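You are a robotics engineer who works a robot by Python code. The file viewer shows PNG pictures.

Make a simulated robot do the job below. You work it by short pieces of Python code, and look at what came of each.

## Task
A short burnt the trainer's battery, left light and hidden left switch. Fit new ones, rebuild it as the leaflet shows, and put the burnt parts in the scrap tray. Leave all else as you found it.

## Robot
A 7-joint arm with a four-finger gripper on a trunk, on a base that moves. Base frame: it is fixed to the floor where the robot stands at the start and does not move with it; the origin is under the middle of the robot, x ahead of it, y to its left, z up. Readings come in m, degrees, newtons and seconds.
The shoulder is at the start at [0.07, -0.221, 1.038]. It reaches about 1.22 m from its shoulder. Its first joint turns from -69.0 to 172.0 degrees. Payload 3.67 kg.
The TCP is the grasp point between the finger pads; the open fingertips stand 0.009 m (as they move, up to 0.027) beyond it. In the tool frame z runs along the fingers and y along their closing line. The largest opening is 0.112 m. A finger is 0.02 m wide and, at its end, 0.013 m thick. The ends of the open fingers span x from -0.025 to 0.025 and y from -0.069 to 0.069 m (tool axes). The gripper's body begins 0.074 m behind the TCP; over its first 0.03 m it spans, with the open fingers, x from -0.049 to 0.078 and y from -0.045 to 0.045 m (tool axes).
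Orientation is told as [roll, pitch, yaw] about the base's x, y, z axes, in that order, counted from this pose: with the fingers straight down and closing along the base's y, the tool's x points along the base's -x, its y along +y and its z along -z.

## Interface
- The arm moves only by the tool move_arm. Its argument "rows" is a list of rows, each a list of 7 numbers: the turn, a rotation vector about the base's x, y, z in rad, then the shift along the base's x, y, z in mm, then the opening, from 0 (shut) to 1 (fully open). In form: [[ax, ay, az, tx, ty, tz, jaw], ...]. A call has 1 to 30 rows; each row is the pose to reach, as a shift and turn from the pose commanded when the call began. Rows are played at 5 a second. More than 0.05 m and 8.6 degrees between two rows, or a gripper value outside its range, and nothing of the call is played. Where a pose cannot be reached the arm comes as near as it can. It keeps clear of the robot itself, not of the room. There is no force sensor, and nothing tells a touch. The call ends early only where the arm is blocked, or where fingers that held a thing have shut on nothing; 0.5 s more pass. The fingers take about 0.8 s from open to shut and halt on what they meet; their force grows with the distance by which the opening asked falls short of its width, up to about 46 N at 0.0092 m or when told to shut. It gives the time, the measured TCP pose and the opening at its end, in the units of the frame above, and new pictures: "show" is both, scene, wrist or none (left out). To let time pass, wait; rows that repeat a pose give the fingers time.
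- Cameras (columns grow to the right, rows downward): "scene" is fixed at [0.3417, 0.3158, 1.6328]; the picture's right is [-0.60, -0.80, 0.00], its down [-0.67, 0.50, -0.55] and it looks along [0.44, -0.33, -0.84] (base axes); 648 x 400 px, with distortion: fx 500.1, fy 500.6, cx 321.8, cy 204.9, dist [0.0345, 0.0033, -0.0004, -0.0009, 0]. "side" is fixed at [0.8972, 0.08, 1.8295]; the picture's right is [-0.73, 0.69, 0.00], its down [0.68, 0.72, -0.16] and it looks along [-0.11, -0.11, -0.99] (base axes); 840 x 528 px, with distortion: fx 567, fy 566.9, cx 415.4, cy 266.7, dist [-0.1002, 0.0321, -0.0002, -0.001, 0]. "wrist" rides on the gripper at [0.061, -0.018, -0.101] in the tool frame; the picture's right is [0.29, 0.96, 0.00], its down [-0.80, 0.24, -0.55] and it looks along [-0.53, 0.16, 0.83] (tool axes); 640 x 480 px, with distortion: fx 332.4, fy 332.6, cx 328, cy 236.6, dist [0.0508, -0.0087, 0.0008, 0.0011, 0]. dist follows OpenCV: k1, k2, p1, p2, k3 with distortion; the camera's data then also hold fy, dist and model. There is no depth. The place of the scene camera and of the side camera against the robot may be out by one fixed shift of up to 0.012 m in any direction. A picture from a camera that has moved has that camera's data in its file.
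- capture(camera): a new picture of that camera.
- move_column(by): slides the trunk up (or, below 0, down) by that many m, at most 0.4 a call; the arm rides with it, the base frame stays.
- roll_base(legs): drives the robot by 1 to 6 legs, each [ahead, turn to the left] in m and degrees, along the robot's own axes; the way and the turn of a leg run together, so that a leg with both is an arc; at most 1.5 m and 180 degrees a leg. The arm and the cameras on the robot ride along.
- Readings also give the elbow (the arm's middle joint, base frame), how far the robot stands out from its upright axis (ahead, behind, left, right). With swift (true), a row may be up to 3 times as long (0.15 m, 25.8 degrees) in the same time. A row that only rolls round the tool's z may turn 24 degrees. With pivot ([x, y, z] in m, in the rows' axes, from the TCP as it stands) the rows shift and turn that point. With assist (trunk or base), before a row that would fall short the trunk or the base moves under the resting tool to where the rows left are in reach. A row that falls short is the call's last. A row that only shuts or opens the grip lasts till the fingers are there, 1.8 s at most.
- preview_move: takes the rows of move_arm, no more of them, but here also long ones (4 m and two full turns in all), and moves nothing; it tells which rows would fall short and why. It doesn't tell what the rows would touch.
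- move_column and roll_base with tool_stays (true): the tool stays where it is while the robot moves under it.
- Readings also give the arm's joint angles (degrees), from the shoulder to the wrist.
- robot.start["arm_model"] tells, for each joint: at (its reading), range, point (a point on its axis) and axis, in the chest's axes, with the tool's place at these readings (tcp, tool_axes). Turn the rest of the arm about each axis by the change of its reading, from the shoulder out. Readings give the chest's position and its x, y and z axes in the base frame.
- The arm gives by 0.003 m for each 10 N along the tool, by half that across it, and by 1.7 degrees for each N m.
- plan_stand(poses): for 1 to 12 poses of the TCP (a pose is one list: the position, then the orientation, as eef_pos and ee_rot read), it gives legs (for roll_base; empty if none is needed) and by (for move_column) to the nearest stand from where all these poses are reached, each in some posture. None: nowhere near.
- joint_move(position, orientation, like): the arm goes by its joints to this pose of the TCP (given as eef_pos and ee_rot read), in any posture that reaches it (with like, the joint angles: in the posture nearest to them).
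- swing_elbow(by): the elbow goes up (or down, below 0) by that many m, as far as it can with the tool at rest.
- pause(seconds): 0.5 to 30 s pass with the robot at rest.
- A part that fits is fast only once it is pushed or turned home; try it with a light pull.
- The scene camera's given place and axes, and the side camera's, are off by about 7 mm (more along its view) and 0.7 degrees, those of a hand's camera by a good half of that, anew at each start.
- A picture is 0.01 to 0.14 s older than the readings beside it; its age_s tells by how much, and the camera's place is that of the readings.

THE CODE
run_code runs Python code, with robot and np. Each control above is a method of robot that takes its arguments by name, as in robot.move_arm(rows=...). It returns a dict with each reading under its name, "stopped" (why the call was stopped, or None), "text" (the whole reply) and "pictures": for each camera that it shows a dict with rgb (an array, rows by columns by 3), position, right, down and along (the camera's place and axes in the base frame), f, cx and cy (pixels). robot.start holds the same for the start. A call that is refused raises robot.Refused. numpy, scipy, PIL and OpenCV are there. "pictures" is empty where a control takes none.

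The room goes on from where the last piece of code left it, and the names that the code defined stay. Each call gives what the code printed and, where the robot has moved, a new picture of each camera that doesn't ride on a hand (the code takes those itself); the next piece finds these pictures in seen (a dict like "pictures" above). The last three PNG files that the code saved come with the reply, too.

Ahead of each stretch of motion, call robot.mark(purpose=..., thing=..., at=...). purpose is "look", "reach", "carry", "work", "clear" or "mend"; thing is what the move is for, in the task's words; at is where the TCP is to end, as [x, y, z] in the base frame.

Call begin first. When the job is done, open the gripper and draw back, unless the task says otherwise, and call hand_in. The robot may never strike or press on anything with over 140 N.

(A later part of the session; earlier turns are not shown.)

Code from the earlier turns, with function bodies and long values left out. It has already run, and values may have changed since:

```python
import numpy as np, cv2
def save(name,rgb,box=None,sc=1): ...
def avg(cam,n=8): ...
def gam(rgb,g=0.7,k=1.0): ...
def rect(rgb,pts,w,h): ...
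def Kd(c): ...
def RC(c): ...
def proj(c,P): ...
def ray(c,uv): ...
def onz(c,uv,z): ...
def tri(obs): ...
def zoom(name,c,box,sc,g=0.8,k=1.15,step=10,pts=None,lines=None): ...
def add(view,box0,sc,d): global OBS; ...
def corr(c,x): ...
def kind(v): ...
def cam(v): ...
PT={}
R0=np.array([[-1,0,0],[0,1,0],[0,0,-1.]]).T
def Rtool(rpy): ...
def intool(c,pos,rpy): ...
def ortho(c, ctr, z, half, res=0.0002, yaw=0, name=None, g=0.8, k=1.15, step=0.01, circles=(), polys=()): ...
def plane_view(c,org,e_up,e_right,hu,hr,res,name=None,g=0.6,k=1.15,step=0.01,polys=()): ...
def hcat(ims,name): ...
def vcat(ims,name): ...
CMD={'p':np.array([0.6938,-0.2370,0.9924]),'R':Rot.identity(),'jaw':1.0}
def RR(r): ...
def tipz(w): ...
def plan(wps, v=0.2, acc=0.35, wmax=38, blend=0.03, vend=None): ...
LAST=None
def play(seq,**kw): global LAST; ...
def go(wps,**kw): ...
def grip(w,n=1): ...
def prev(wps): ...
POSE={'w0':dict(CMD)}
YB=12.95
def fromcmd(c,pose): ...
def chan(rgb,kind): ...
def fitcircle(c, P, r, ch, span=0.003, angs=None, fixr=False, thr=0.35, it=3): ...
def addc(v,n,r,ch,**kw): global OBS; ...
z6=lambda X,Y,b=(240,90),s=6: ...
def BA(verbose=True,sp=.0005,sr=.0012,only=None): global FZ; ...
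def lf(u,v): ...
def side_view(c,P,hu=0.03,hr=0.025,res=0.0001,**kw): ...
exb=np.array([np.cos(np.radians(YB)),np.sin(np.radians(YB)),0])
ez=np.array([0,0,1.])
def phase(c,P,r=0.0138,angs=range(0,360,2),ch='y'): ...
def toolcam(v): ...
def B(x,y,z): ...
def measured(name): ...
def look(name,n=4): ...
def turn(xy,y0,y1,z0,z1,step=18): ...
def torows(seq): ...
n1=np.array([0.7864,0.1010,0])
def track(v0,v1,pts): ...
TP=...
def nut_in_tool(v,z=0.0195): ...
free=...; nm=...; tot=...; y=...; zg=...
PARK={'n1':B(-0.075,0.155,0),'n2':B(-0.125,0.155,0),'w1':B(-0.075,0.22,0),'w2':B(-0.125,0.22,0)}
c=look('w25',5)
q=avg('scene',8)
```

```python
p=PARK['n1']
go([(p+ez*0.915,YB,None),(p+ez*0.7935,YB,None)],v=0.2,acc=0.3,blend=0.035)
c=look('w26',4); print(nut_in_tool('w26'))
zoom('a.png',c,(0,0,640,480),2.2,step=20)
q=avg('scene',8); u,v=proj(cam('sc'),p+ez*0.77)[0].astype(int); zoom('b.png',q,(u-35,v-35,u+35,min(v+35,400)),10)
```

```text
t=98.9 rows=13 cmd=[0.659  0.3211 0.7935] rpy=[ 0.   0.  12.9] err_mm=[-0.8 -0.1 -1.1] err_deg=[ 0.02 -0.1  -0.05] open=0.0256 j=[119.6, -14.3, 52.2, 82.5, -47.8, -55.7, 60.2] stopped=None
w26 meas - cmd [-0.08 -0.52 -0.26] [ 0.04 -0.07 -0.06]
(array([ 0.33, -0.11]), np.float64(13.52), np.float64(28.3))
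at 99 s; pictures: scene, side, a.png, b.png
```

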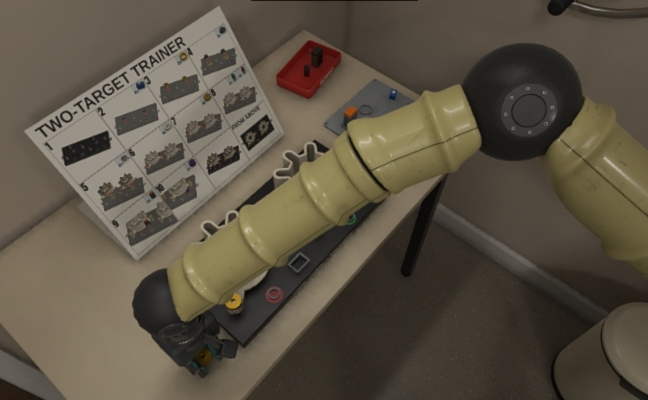

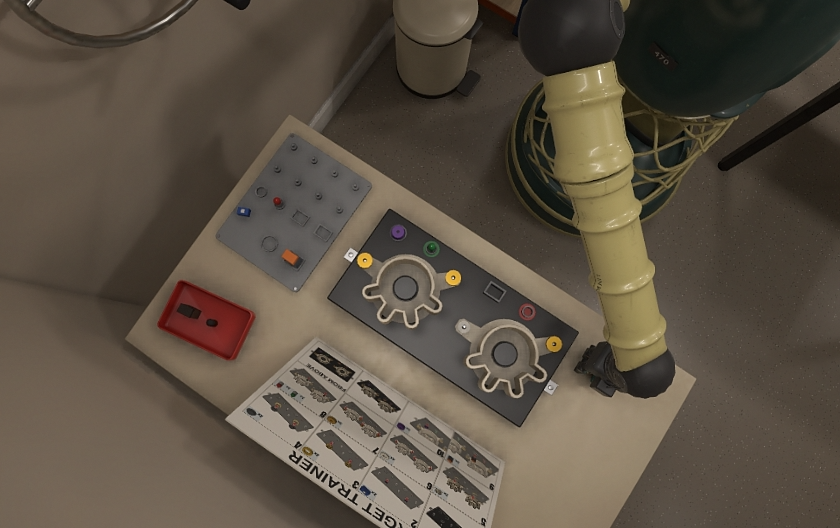

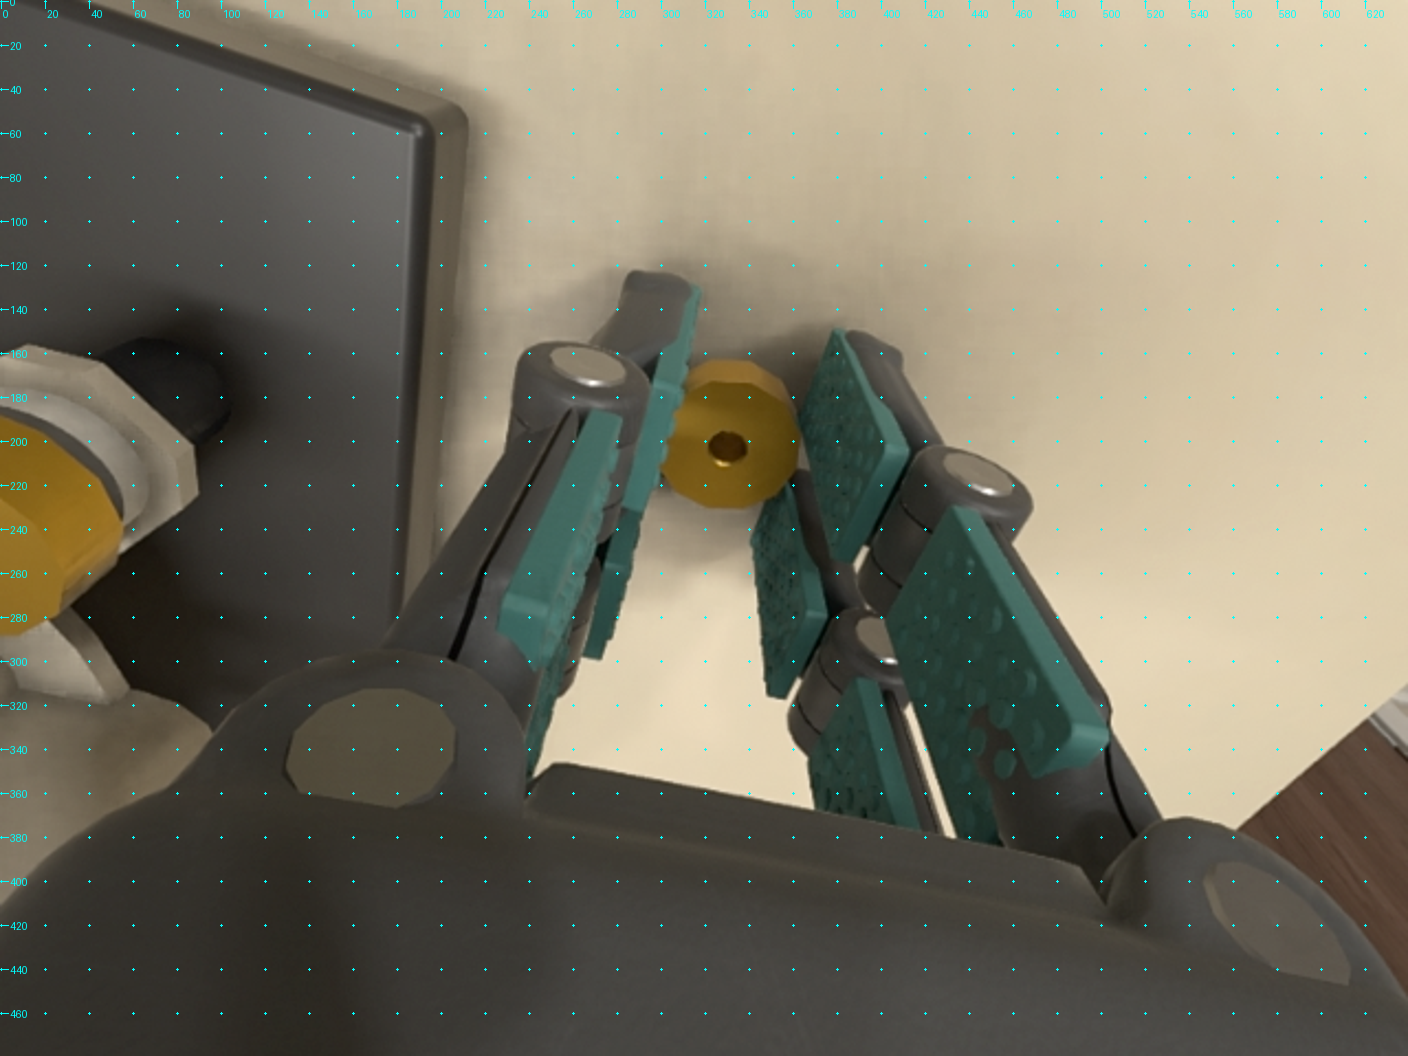

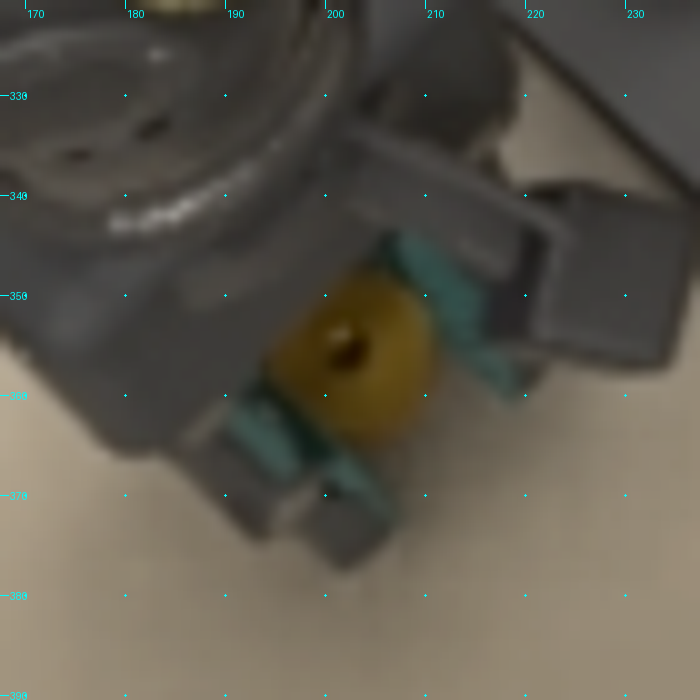

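```python
print(LAST['elbow'])
c=cam('w26')
hcat([ortho(c,B(-0.1,0.09,0),0.7812,0.03,0.0001,YB,step=0.005),plane_view(c,B(-0.1,0.0945,0.77),ez,-exb,0.03,0.03,0.0001,step=0.005)],'a.png')
go([(p+ez*0.7905,YB,None)],v=0.02)
c=look('w27',3); print(nut_in_tool('w27'))
print(track('w26','w27',[(192,57,.7812),(211,50,.76),(88,200,.804),(90,224,.804),(46,164,.804),(56,233,.82)]))
```

```text
[0.5107, -0.0647, 1.262]
t=99.5 rows=2 cmd=[0.659  0.3211 0.7905] rpy=[ 0.  0. 13.] err_mm=[ 0.1 -0.1  2.9] err_deg=[ 0.04 -0.19 -0.05] open=0.0256 j=[119.6, -14.4, 52.1, 82.5, -47.8, -55.5, 60.2] stopped=None
w27 meas - cmd [-0.04  0.54  2.89] [ 0.1  -0.12 -0.04]
(array([ 0.34, -0.11]), np.float64(13.53), np.float64(28.6))
(array([ 0.33, -0.08, -0.54]), array([ 0.08, -0.07, -0.05]), np.float64(0.3))
at 100 s; pictures: scene, side, a.png
```

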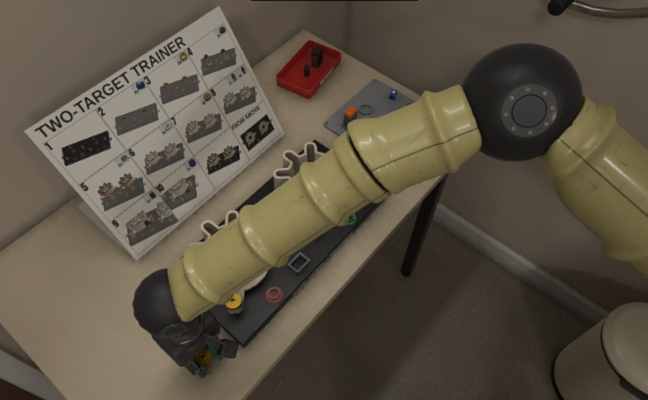

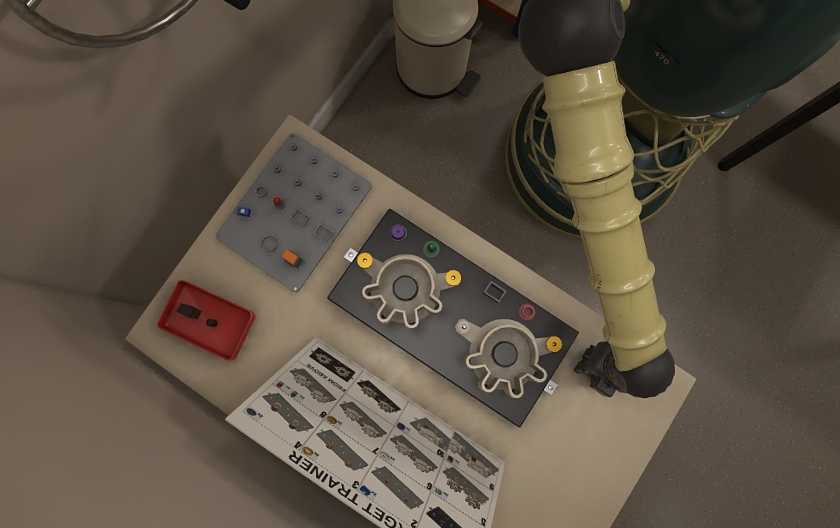

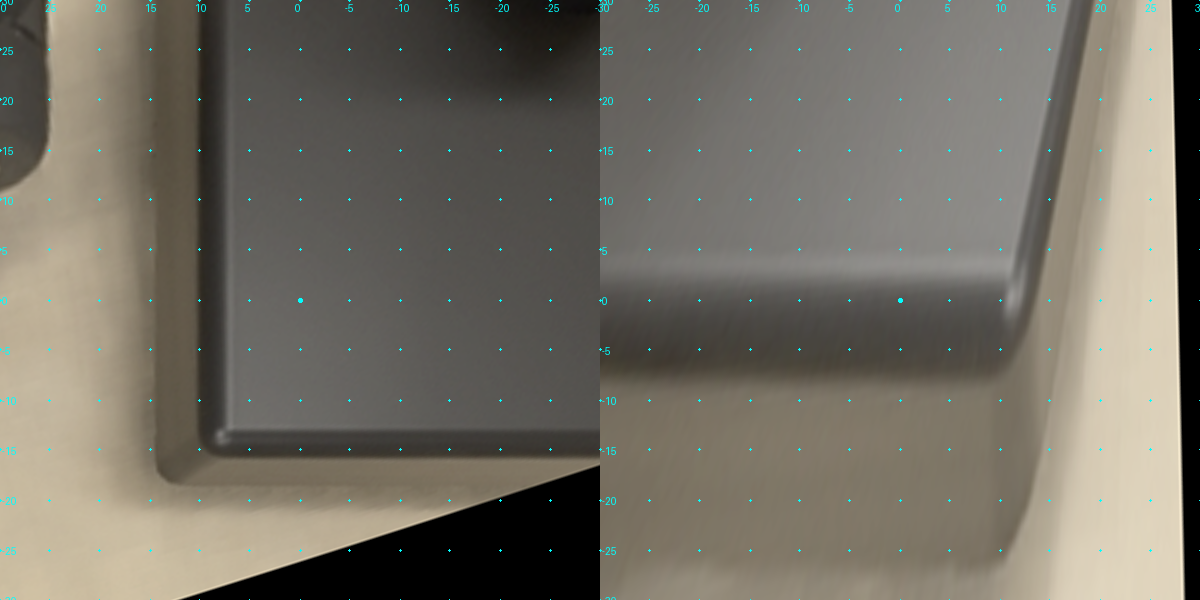

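```python
robot.mark(purpose='clear',thing='inner nut of the left target',at=list(p+ez*0.85))
play([(p+ez*0.7925,CMD['R'],CMD['jaw'])]+[(p+ez*0.7925,CMD['R'],0.036/0.112)]*2)
c=look('w28',3); print(nut_in_tool('w28'))
n2=np.array([0.6922,0.2336,0])
prev([(p+ez*0.88,0),(n2+ez*0.895,-90)]+[(n2+ez*0.846,y) for y in (-107,-77,-47,-17,13,43,73,103,133,163,193,208,223,238)])
prev([(p+ez*0.88,0),(n2+ez*0.895,-60)]+[(n2+ez*0.846,y) for y in (-77,-47,-17,13,43,73,103,133,163,193,208,223,238,253,268)])
```

```text
t=100.4 rows=3 cmd=[0.659  0.3211 0.7925] rpy=[ 0.  0. 13.] err_mm=[0.3 0.  0.6] err_deg=[ 0.04 -0.19 -0.05] open=0.0355 j=[119.6, -14.4, 52.1, 82.5, -47.7, -55.5, 60.1] stopped=None
w28 meas - cmd [0.15 0.64 0.63] [ 0.1  -0.11 -0.04]
(array([ 0.16, -0.16]), np.float64(13.6), np.float64(29.0))
every row is in reach
would fall short: row 17 (row 17: joint 7 at its end (1 is at the shoulder); short by 0.0 m and 14.0 degrees; another posture of the arm reaches the last pose; with assist the robot looks for a place from which the rows are in reach)
at 100 s; pictures: scene, side
```

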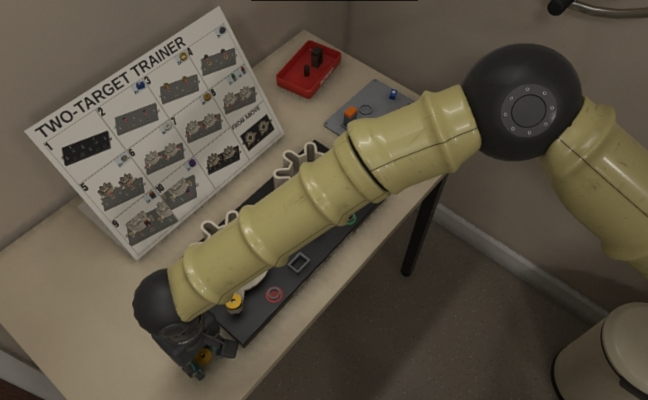

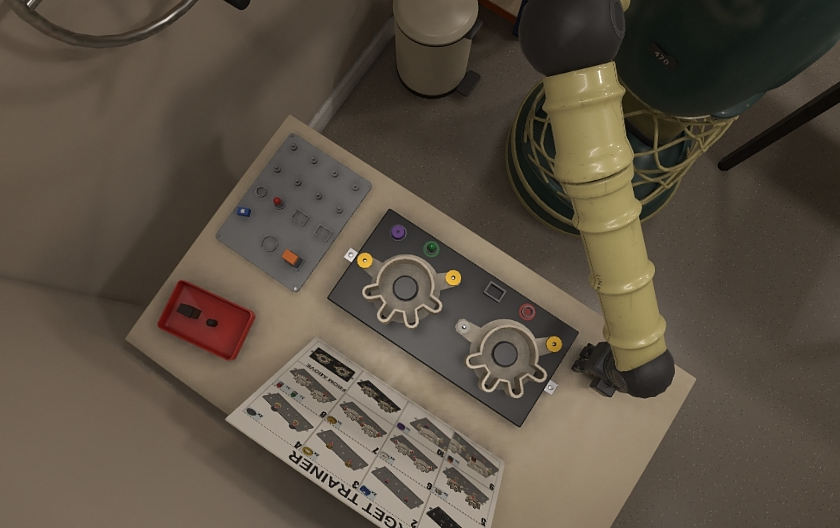

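```python
PARKED={'n1':dict(p=p.copy(),z=0.793,yaw=YB)}
robot.mark(purpose='reach',thing='outer nut of the left target',at=[0.6922,0.2336,0.846])
go([(p+ez*0.845,YB,None),(p+ez*0.90,0,None),(n2+ez*0.895,-47,None)],v=0.2,blend=0.03)
c=look('w29',4)
print(phase(c,PT['nLL'])); addc('w29','nLL',0.0138,'y')
zoom('a.png',c,(0,0,640,480),2.2,step=20)
```

```text
t=103.4 rows=13 cmd=[0.6922 0.2336 0.895 ] rpy=[  0.   0. -47.] err_mm=[ 1.2  0.2 -0.1] err_deg=[-0.14  0.01 -0.1 ] open=0.0355 j=[133.3, -10.3, 44.0, 87.1, -30.5, -55.1, 104.6] stopped=None
w29 meas - cmd [ 0.61  0.34 -0.13] [-0.11  0.02 -0.08]
(array([0.6918, 0.2341]), np.float64(0.013634559830187897), np.float64(12.590721273630427), np.int64(180))
w29 nLL d [-0.41  0.55] r 13.78 72 0.1 [330.  157.8]
at 103 s; pictures: scene, side, a.png
```

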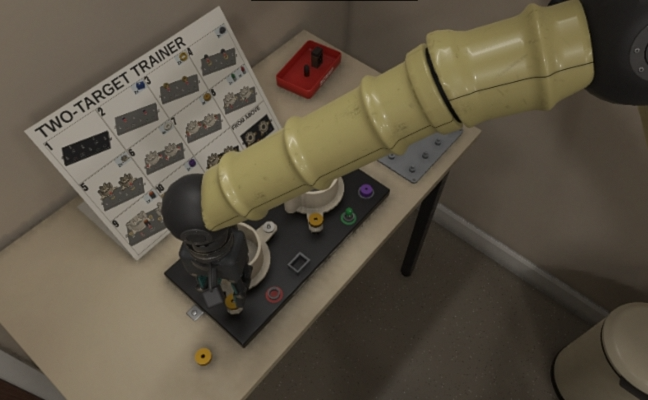

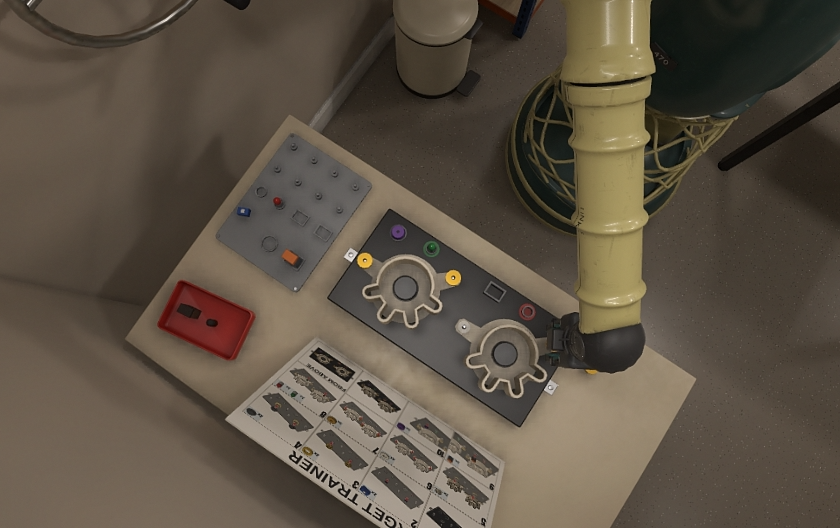

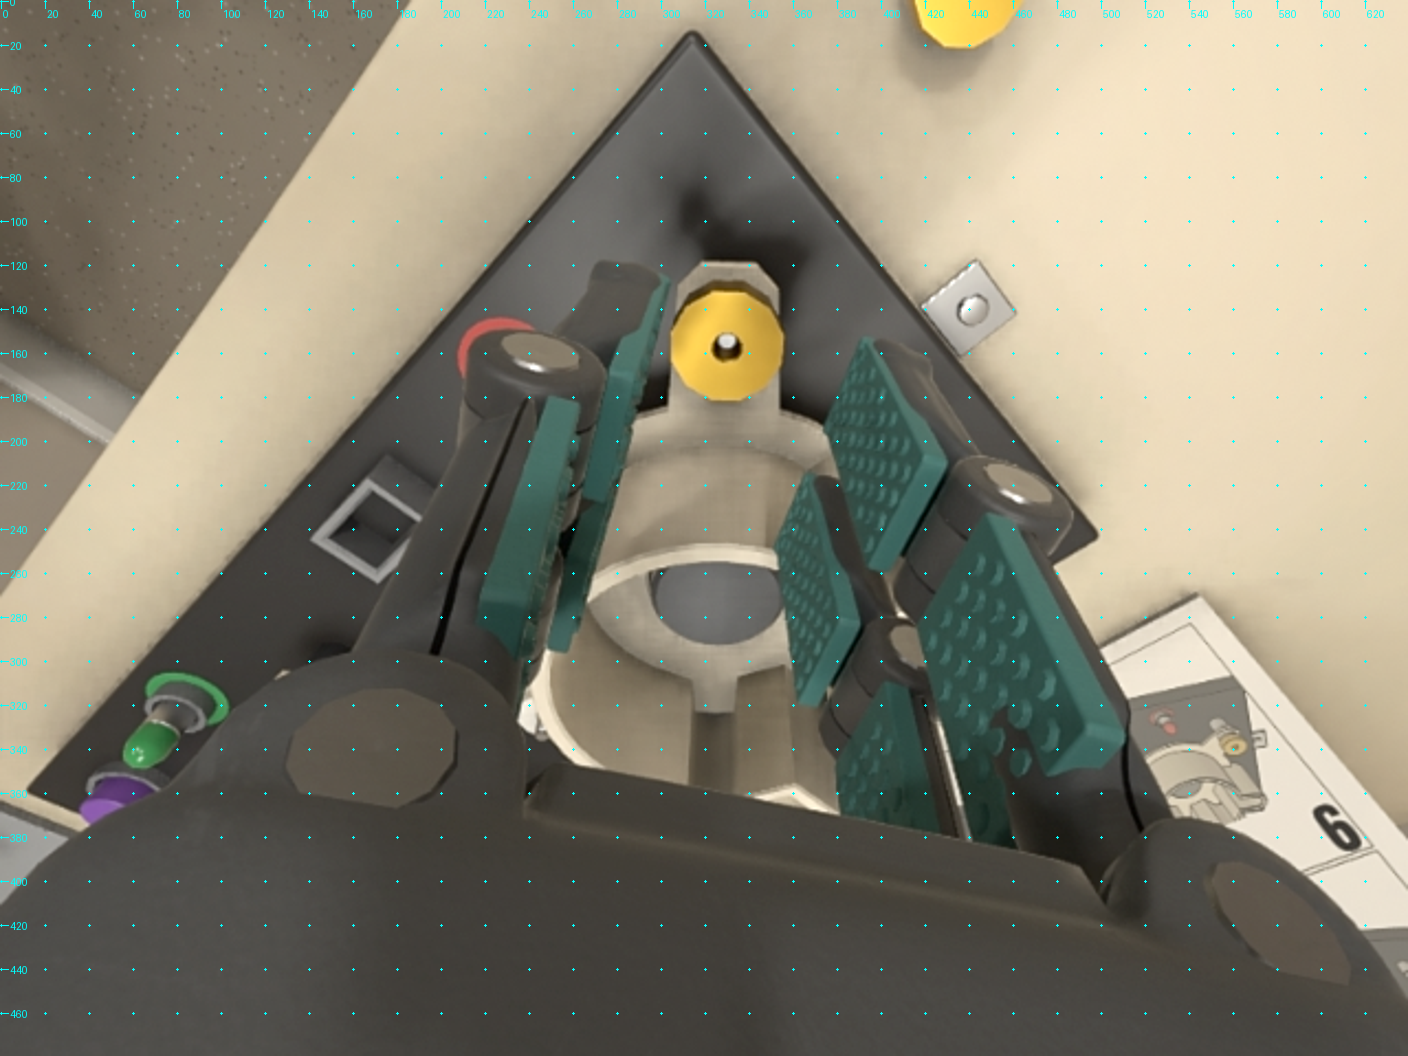

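```python
n2=np.array([0.6918,0.2339,0]); zg=0.8460
go([(n2+ez*zg,-47,None)],v=0.1,acc=0.25)
grip(0.019)
robot.mark(purpose='work',thing='outer nut of the left target',at=[0.6918,0.2339,0.852])
turn(n2,-47,238,zg,zg+0.0007,step=16); tot=285; zg+=0.0006
c=look('w30',2); print(tot,nut_in_tool('w30'),LAST['elbow'])
grip(0.031)
turn(n2,238,-92,zg,zg,step=18)
grip(0.019)
turn(n2,-92,238,zg,zg+0.0008,step=17); tot+=330; zg+=0.0007
c=look('w31',2); print(tot,nut_in_tool('w31'),LAST['elbow'])
zoom('a.png',c,(0,0,640,480),2.2,step=20)
```

```text
t=104.7 rows=5 cmd=[0.6918 0.2339 0.846 ] rpy=[  0.   0. -47.] err_mm=[ 0.7 -0.7  0.8] err_deg=[-0.14  0.15  0.  ] open=0.0355 j=[130.5, -11.8, 42.2, 87.7, -31.9, -51.4, 105.5] stopped=None
t=105.5 rows=1 cmd=[0.6918 0.2339 0.846 ] rpy=[  0.   0. -47.] err_mm=[ 0.5 -1.2  0.7] err_deg=[-0.07  0.07  0.  ] open=0.025 j=[130.5, -11.7, 42.2, 87.8, -31.9, -51.3, 105.5] stopped=None
t=109.8 rows=19 cmd=[0.6918 0.2339 0.8467] rpy=[   0.    0. -122.] err_mm=[ 0.9 -0.9  0.2] err_deg=[-0.11 -0.17  0.1 ] open=0.025 j=[104.0, 4.4, 76.5, 87.9, -75.5, -78.5, -157.7] stopped=None
w30 meas - cmd [ 0.65 -0.35  0.79] [-0.1  -0.11  0.16]
285 (array([-0.39, -0.34]), np.float64(13.5), np.float64(28.7)) [0.5761, -0.2266, 1.1576]
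t=110.3 rows=1 cmd=[0.6918 0.2339 0.8467] rpy=[   0.    0. -122.] err_mm=[ 1.2 -1.1 -0.1] err_deg=[-0.11 -0.17  0.1 ] open=0.0317 j=[104.0, 4.4, 76.5, 87.9, -75.5, -78.5, -157.7] stopped=None
t=114.9 rows=20 cmd=[0.6918 0.2339 0.8466] rpy=[  0.   0. -92.] err_mm=[ 0.9 -0.8  0.1] err_deg=[ 0.1  0.1 -0.2] open=0.0317 j=[134.5, -16.3, 36.3, 88.0, -20.6, -48.0, 143.0] stopped=None
t=115.7 rows=1 cmd=[0.6918 0.2339 0.8466] rpy=[  0.   0. -92.] err_mm=[ 1.  -1.1  0.1] err_deg=[ 0.11  0.2  -0.2 ] open=0.0252 j=[134.5, -16.3, 36.4, 88.0, -20.5, -48.1, 142.9] stopped=None
t=120.3 rows=21 cmd=[0.6918 0.2339 0.8474] rpy=[   0.    0. -122.] err_mm=[ 0.6 -1.  -0.5] err_deg=[ 0.25 -0.16  0.2 ] open=0.0252 j=[103.1, 4.7, 77.8, 88.1, -76.6, -79.5, -157.4] stopped=None
w31 meas - cmd [-0.05 -0.4  -0.14] [ 0.14 -0.14  0.2 ]
615 (array([-0.54, -0.36]), np.float64(13.52), np.float64(29.0)) [0.5758, -0.2288, 1.1461]
at 120 s; pictures: scene, side, a.png
```

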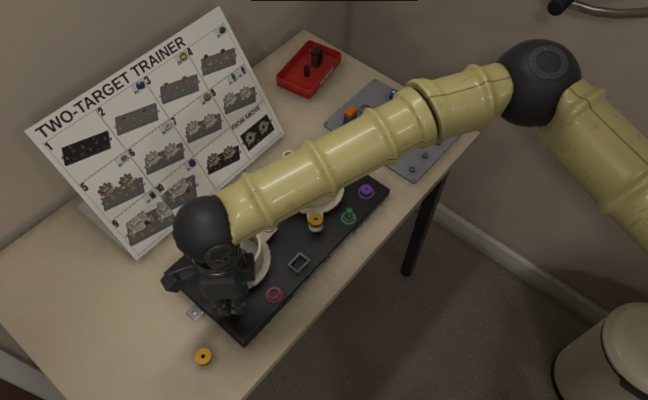

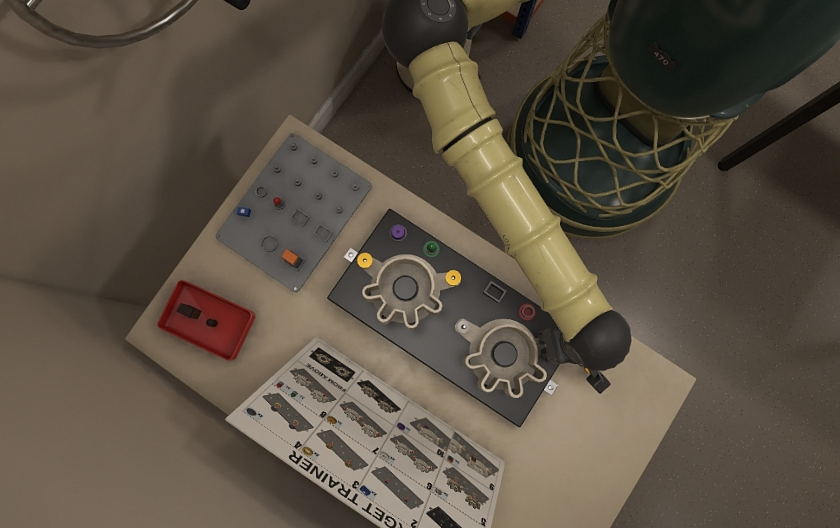

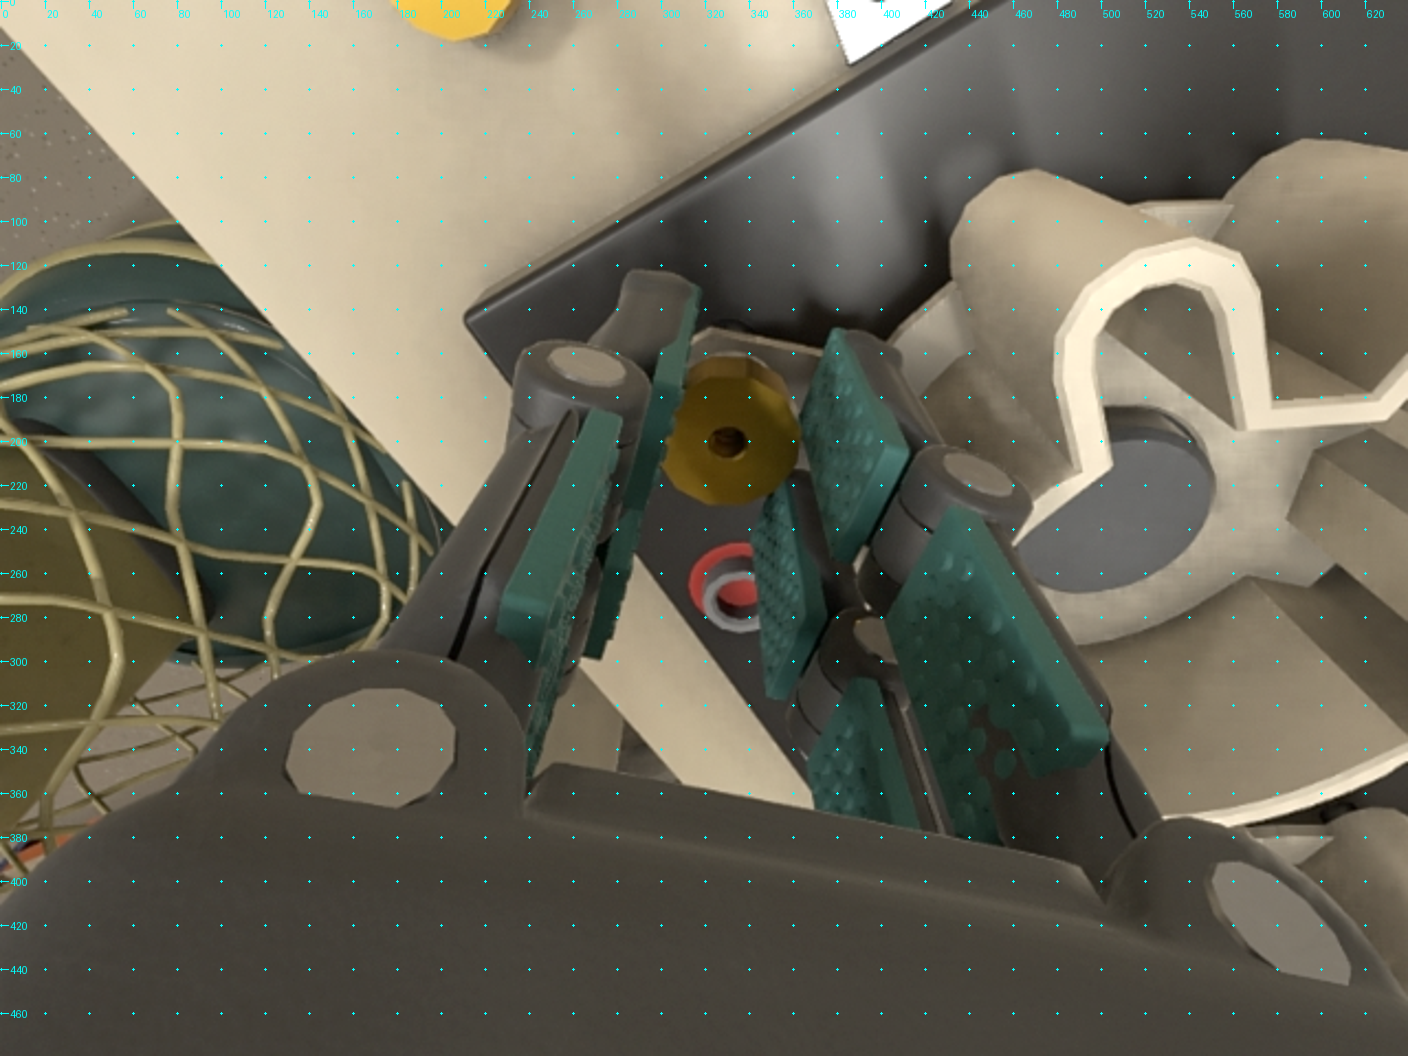

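```python
for s in range(2):
    grip(0.031)
    turn(n2,238,-92,zg,zg,step=18)
    grip(0.019)
    turn(n2,-92,238,zg,zg+0.0007,step=17); tot+=330; zg+=0.0007
grip(0.031)
turn(n2,238,-92,zg,zg,step=18)
grip(0.019)
turn(n2,-92,133,zg,zg+0.0035,step=16); tot+=225
c=look('w32',3); print(tot,nut_in_tool('w32'),LAST['elbow'])
zoom('a.png',c,(270,120,390,240),7,g=0.6)
```

```text
t=120.8 rows=1 cmd=[0.6918 0.2339 0.8474] rpy=[   0.    0. -122.] err_mm=[ 0.9 -1.4 -0.7] err_deg=[ 0.25 -0.16  0.2 ] open=0.0313 j=[103.1, 4.8, 77.8, 88.1, -76.6, -79.5, -157.5] stopped=None
t=125.2 rows=20 cmd=[0.6918 0.2339 0.8473] rpy=[  0.   0. -92.] err_mm=[ 0.5 -0.2  0. ] err_deg=[0.3  0.09 0.  ] open=0.0316 j=[133.9, -15.4, 37.4, 87.9, -22.5, -48.6, 144.2] stopped=None
t=126.1 rows=1 cmd=[0.6918 0.2339 0.8473] rpy=[  0.   0. -92.] err_mm=[ 0.5 -0.1 -0.1] err_deg=[ 0.   0.  -0.1] open=0.0255 j=[134.0, -15.6, 37.3, 87.9, -22.6, -48.6, 144.2] stopped=None
t=130.7 rows=21 cmd=[0.6918 0.2339 0.848 ] rpy=[   0.    0. -122.] err_mm=[-0.2 -0.5  0.6] err_deg=[0.19 0.12 0.  ] open=0.0254 j=[102.8, 4.7, 78.0, 87.8, -76.5, -79.7, -157.5] stopped=None
t=131.3 rows=1 cmd=[0.6918 0.2339 0.848 ] rpy=[   0.    0. -122.] err_mm=[ 0.1 -0.9  0.4] err_deg=[0.11 0.17 0.  ] open=0.0318 j=[102.9, 4.7, 77.9, 87.8, -76.5, -79.7, -157.5] stopped=None
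t=135.9 rows=20 cmd=[0.6918 0.2339 0.848 ] rpy=[  0.   0. -92.] err_mm=[ 0.2 -1.7  0.3] err_deg=[-0.1  0.1 -0.2] open=0.0318 j=[133.7, -15.1, 37.8, 87.9, -23.7, -49.0, 145.2] stopped=None
t=136.7 rows=1 cmd=[0.6918 0.2339 0.848 ] rpy=[  0.   0. -92.] err_mm=[ 0.1 -1.5  0.1] err_deg=[-0.1  0.1 -0.2] open=0.0257 j=[133.6, -15.1, 37.8, 87.9, -23.7, -49.0, 145.1] stopped=None
t=141.3 rows=21 cmd=[0.6918 0.2339 0.8487] rpy=[   0.    0. -122.] err_mm=[ 0.5 -1.9 -0.7] err_deg=[ 0.03 -0.14 -0.  ] open=0.0257 j=[102.8, 4.8, 78.2, 88.0, -76.8, -79.9, -157.4] stopped=None
t=141.8 rows=1 cmd=[0.6918 0.2339 0.8487] rpy=[   0.    0. -122.] err_mm=[ 0.8 -2.2 -1. ] err_deg=[ 0.03 -0.14 -0.  ] open=0.0304 j=[102.8, 4.8, 78.2, 88.0, -76.8, -79.9, -157.4] stopped=None
t=146.2 rows=20 cmd=[0.6918 0.2339 0.8487] rpy=[  0.   0. -92.] err_mm=[0.4 0.6 0.4] err_deg=[ 0.1  0.1 -0.1] open=0.0304 j=[132.9, -14.2, 39.0, 87.8, -25.6, -49.5, 146.4] stopped=None
t=146.9 rows=1 cmd=[0.6918 0.2339 0.8487] rpy=[  0.   0. -92.] err_mm=[ 0.4  0.4 -0. ] err_deg=[0.1 0.1 0. ] open=0.0257 j=[132.9, -14.2, 39.0, 87.8, -25.6, -49.5, 146.2] stopped=None
t=150.5 rows=16 cmd=[0.6918 0.2339 0.8522] rpy=[  0.   0. 133.] err_mm=[ 0.9 -0.9 -1. ] err_deg=[ 0.07 -0.07  0.2 ] open=0.0253 j=[109.3, 3.0, 70.5, 87.9, -69.2, -73.3, -54.7] stopped=None
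w32 meas - cmd [ 0.69 -0.67 -0.85] [ 0.03 -0.01  0.26]
1500 (array([ 0.31, -0.16]), np.float64(13.74), np.float64(29.1)) [0.5679, -0.2165, 1.1978]
at 151 s; pictures: scene, side, a.png
```

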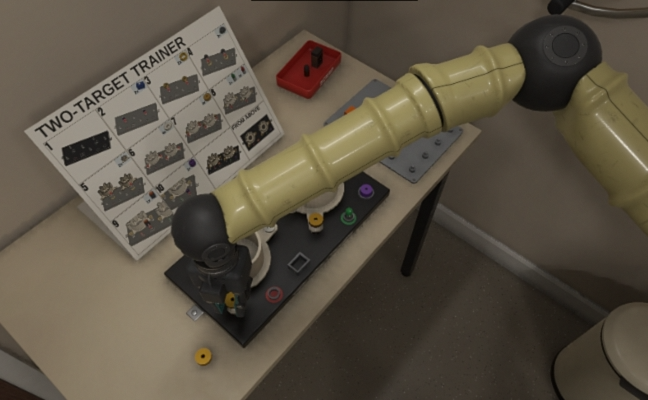

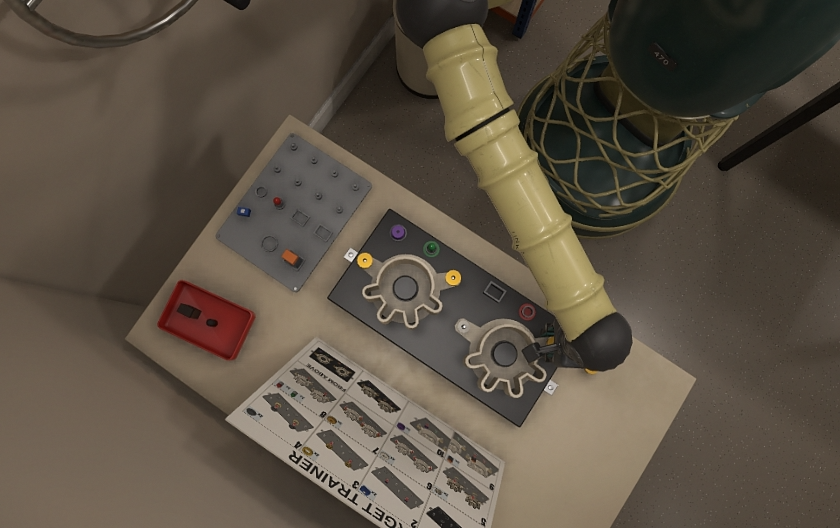

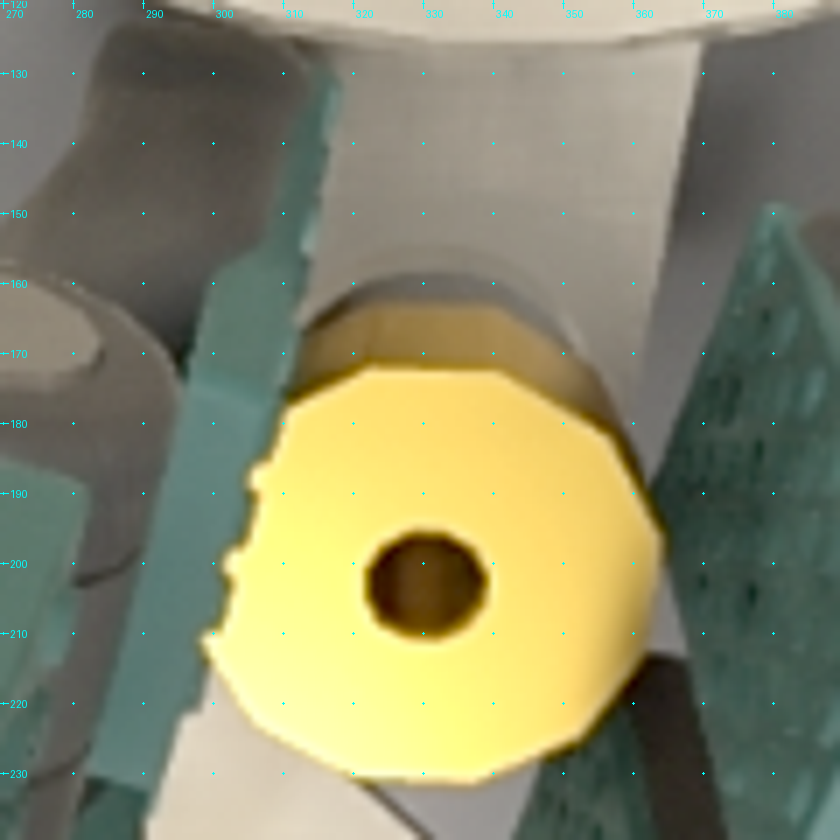

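```python
PARK.update(n2=B(-0.075,0.22,0),w2=B(-0.128,0.187,0),w1=B(-0.128,0.25,0))
p=PARK['n2']
robot.mark(purpose='carry',thing='outer nut of the left target',at=list(p+ez*0.793))
play([(n2+ez*z,RR(y),CMD['jaw']) for z,y in zip((0.854,0.858,0.865,0.878,0.894,0.906,0.91),(133,134,137,141,145,147,148))])
c=look('w33',5); r=nut_in_tool('w33'); print(r)
zoom('a.png',c,(250,70,420,240),6,g=0.8)
assert abs(r[0][0]-0.3)<1 and LAST['opening']>0.024
go([(p+ez*0.895,148,None),(p+ez*0.81,148,None)],v=0.2,acc=0.3,blend=0.045)
go([(p+ez*0.7922,148,None)],v=0.05,acc=0.12)
robot.mark(purpose='clear',thing='outer nut of the left target',at=list(p+ez*0.85))
grip(0.034)
c=look('w34',3); print(nut_in_tool('w34'))
PARKED['n2']=dict(p=p.copy(),z=0.793,yaw=148)
zoom('b.png',c,(0,0,640,480),2.2,step=20)
```

```text
t=152.4 rows=7 cmd=[0.6918 0.2339 0.91  ] rpy=[  0.   0. 148.] err_mm=[ 1.2 -0.2  0.5] err_deg=[ 0.   0.  -0.2] open=0.0253 j=[111.0, 3.9, 74.8, 87.0, -67.9, -78.4, -69.9] stopped=None
w33 meas - cmd [0.47 0.2  0.4 ] [-0.02  0.01 -0.16]
(array([ 0.25, -0.12]), np.float64(13.64), np.float64(29.3))
t=154.8 rows=10 cmd=[0.6444 0.3844 0.81  ] rpy=[  0.   0. 148.] err_mm=[-0.4  1.3  1.1] err_deg=[-0.05 -0.08 -0.2 ] open=0.0253 j=[104.7, -12.8, 72.0, 75.8, -70.2, -73.7, -64.4] stopped=None
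t=155.8 rows=4 cmd=[0.6444 0.3844 0.7922] rpy=[  0.   0. 148.] err_mm=[ 0.1 -0.1  0.6] err_deg=[-0.14 -0.03 -0.2 ] open=0.0253 j=[103.9, -13.1, 70.9, 75.6, -70.5, -72.6, -64.5] stopped=None
t=156.6 rows=1 cmd=[0.6444 0.3844 0.7922] rpy=[  0.   0. 148.] err_mm=[ 0.7 -1.  -0.5] err_deg=[-0.05 -0.08 -0.2 ] open=0.0345 j=[103.9, -13.1, 70.7, 75.7, -70.6, -72.5, -64.4] stopped=None
w34 meas - cmd [ 0.58  0.27 -0.84] [-0.03 -0.06 -0.16]
(array([1.37, 0.2 ]), np.float64(13.89), np.float64(29.2))
at 157 s; pictures: scene, side, a.png, b.png
```

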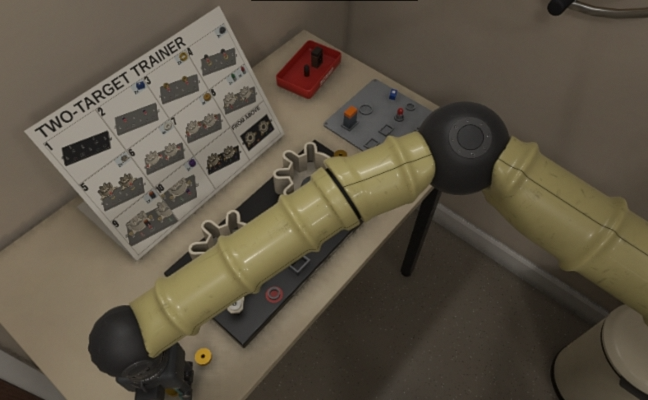

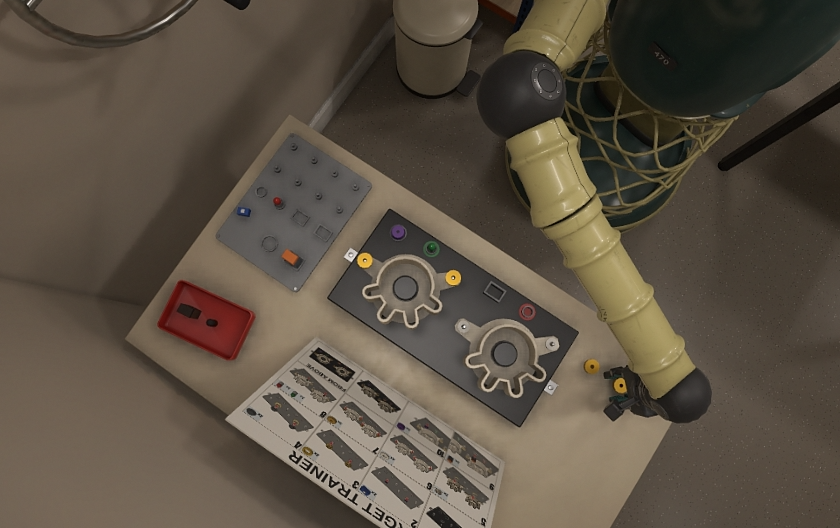

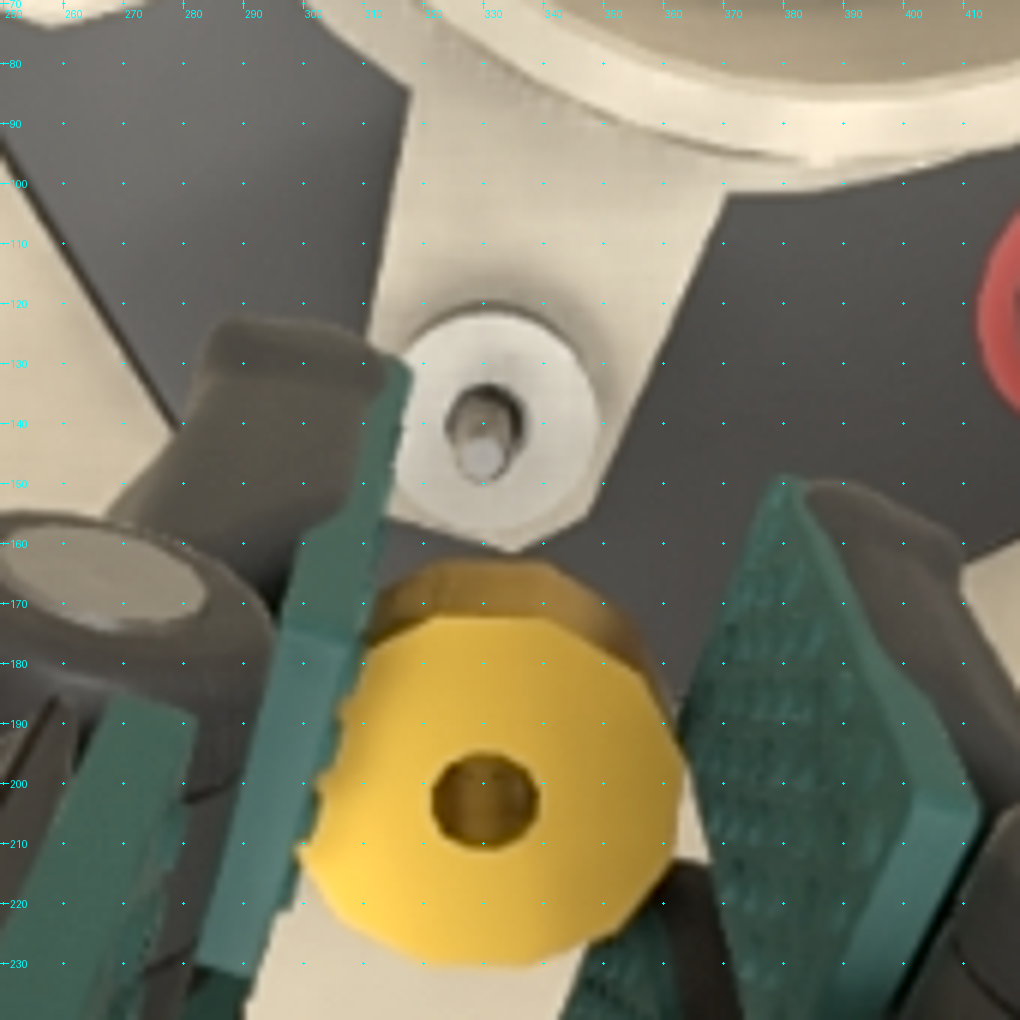

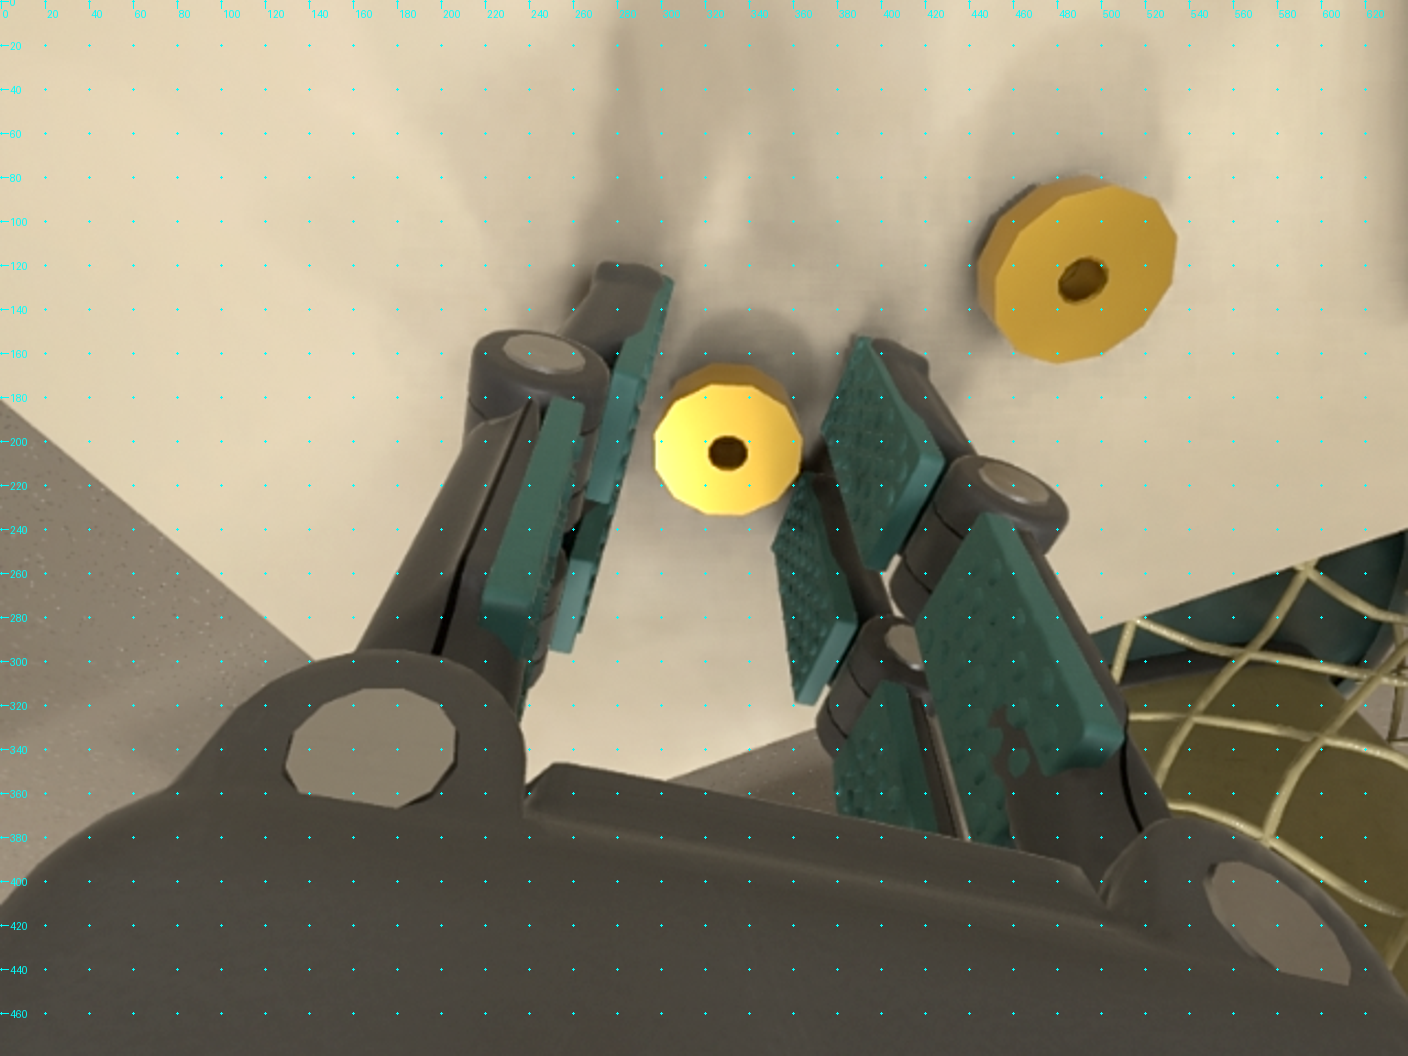

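```python
robot.mark(purpose='reach',thing='outer washer of the left target',at=list(n2+ez*0.834))
go([(p+ez*0.875,148,None),(n2+ez*0.895,148,0.031),(n2+ez*0.853,148,0.031)],v=0.2,blend=0.035)
c=look('w35',4)
print(fitcircle(c,n2+ez*0.8113,0.004,'d',span=0.001))
hcat([ortho(c,n2,0.8113,0.03,0.0001,148,step=0.005,circles=[(0,0,.011),(0,0,.004)]),ortho(cam('w33'),n2,0.8113,0.03,0.0001,148,step=0.005,circles=[(0,0,.011),(0,0,.004)])],'a.png')
hcat([ortho(cam(v),n2,0.8063,0.025,0.000125,148,step=0.005) for v in('w35','w29','w3','w26')],'b.png')
```

```text
t=159.0 rows=10 cmd=[0.6918 0.2339 0.853 ] rpy=[  0.   0. 148.] err_mm=[-0.7 -0.8  0.3] err_deg=[-0.08  0.05 -0.1 ] open=0.0313 j=[108.5, 3.3, 71.7, 88.0, -70.2, -74.5, -69.1] stopped=None
w35 meas - cmd [-0.15 -0.75  0.55] [-0.07  0.02 -0.05]
(array([0.6927, 0.2337, 0.8113]), np.float64(0.004035502383811152), 58, 0.0001409742583084344)
at 159 s; pictures: scene, side, a.png, b.png
```

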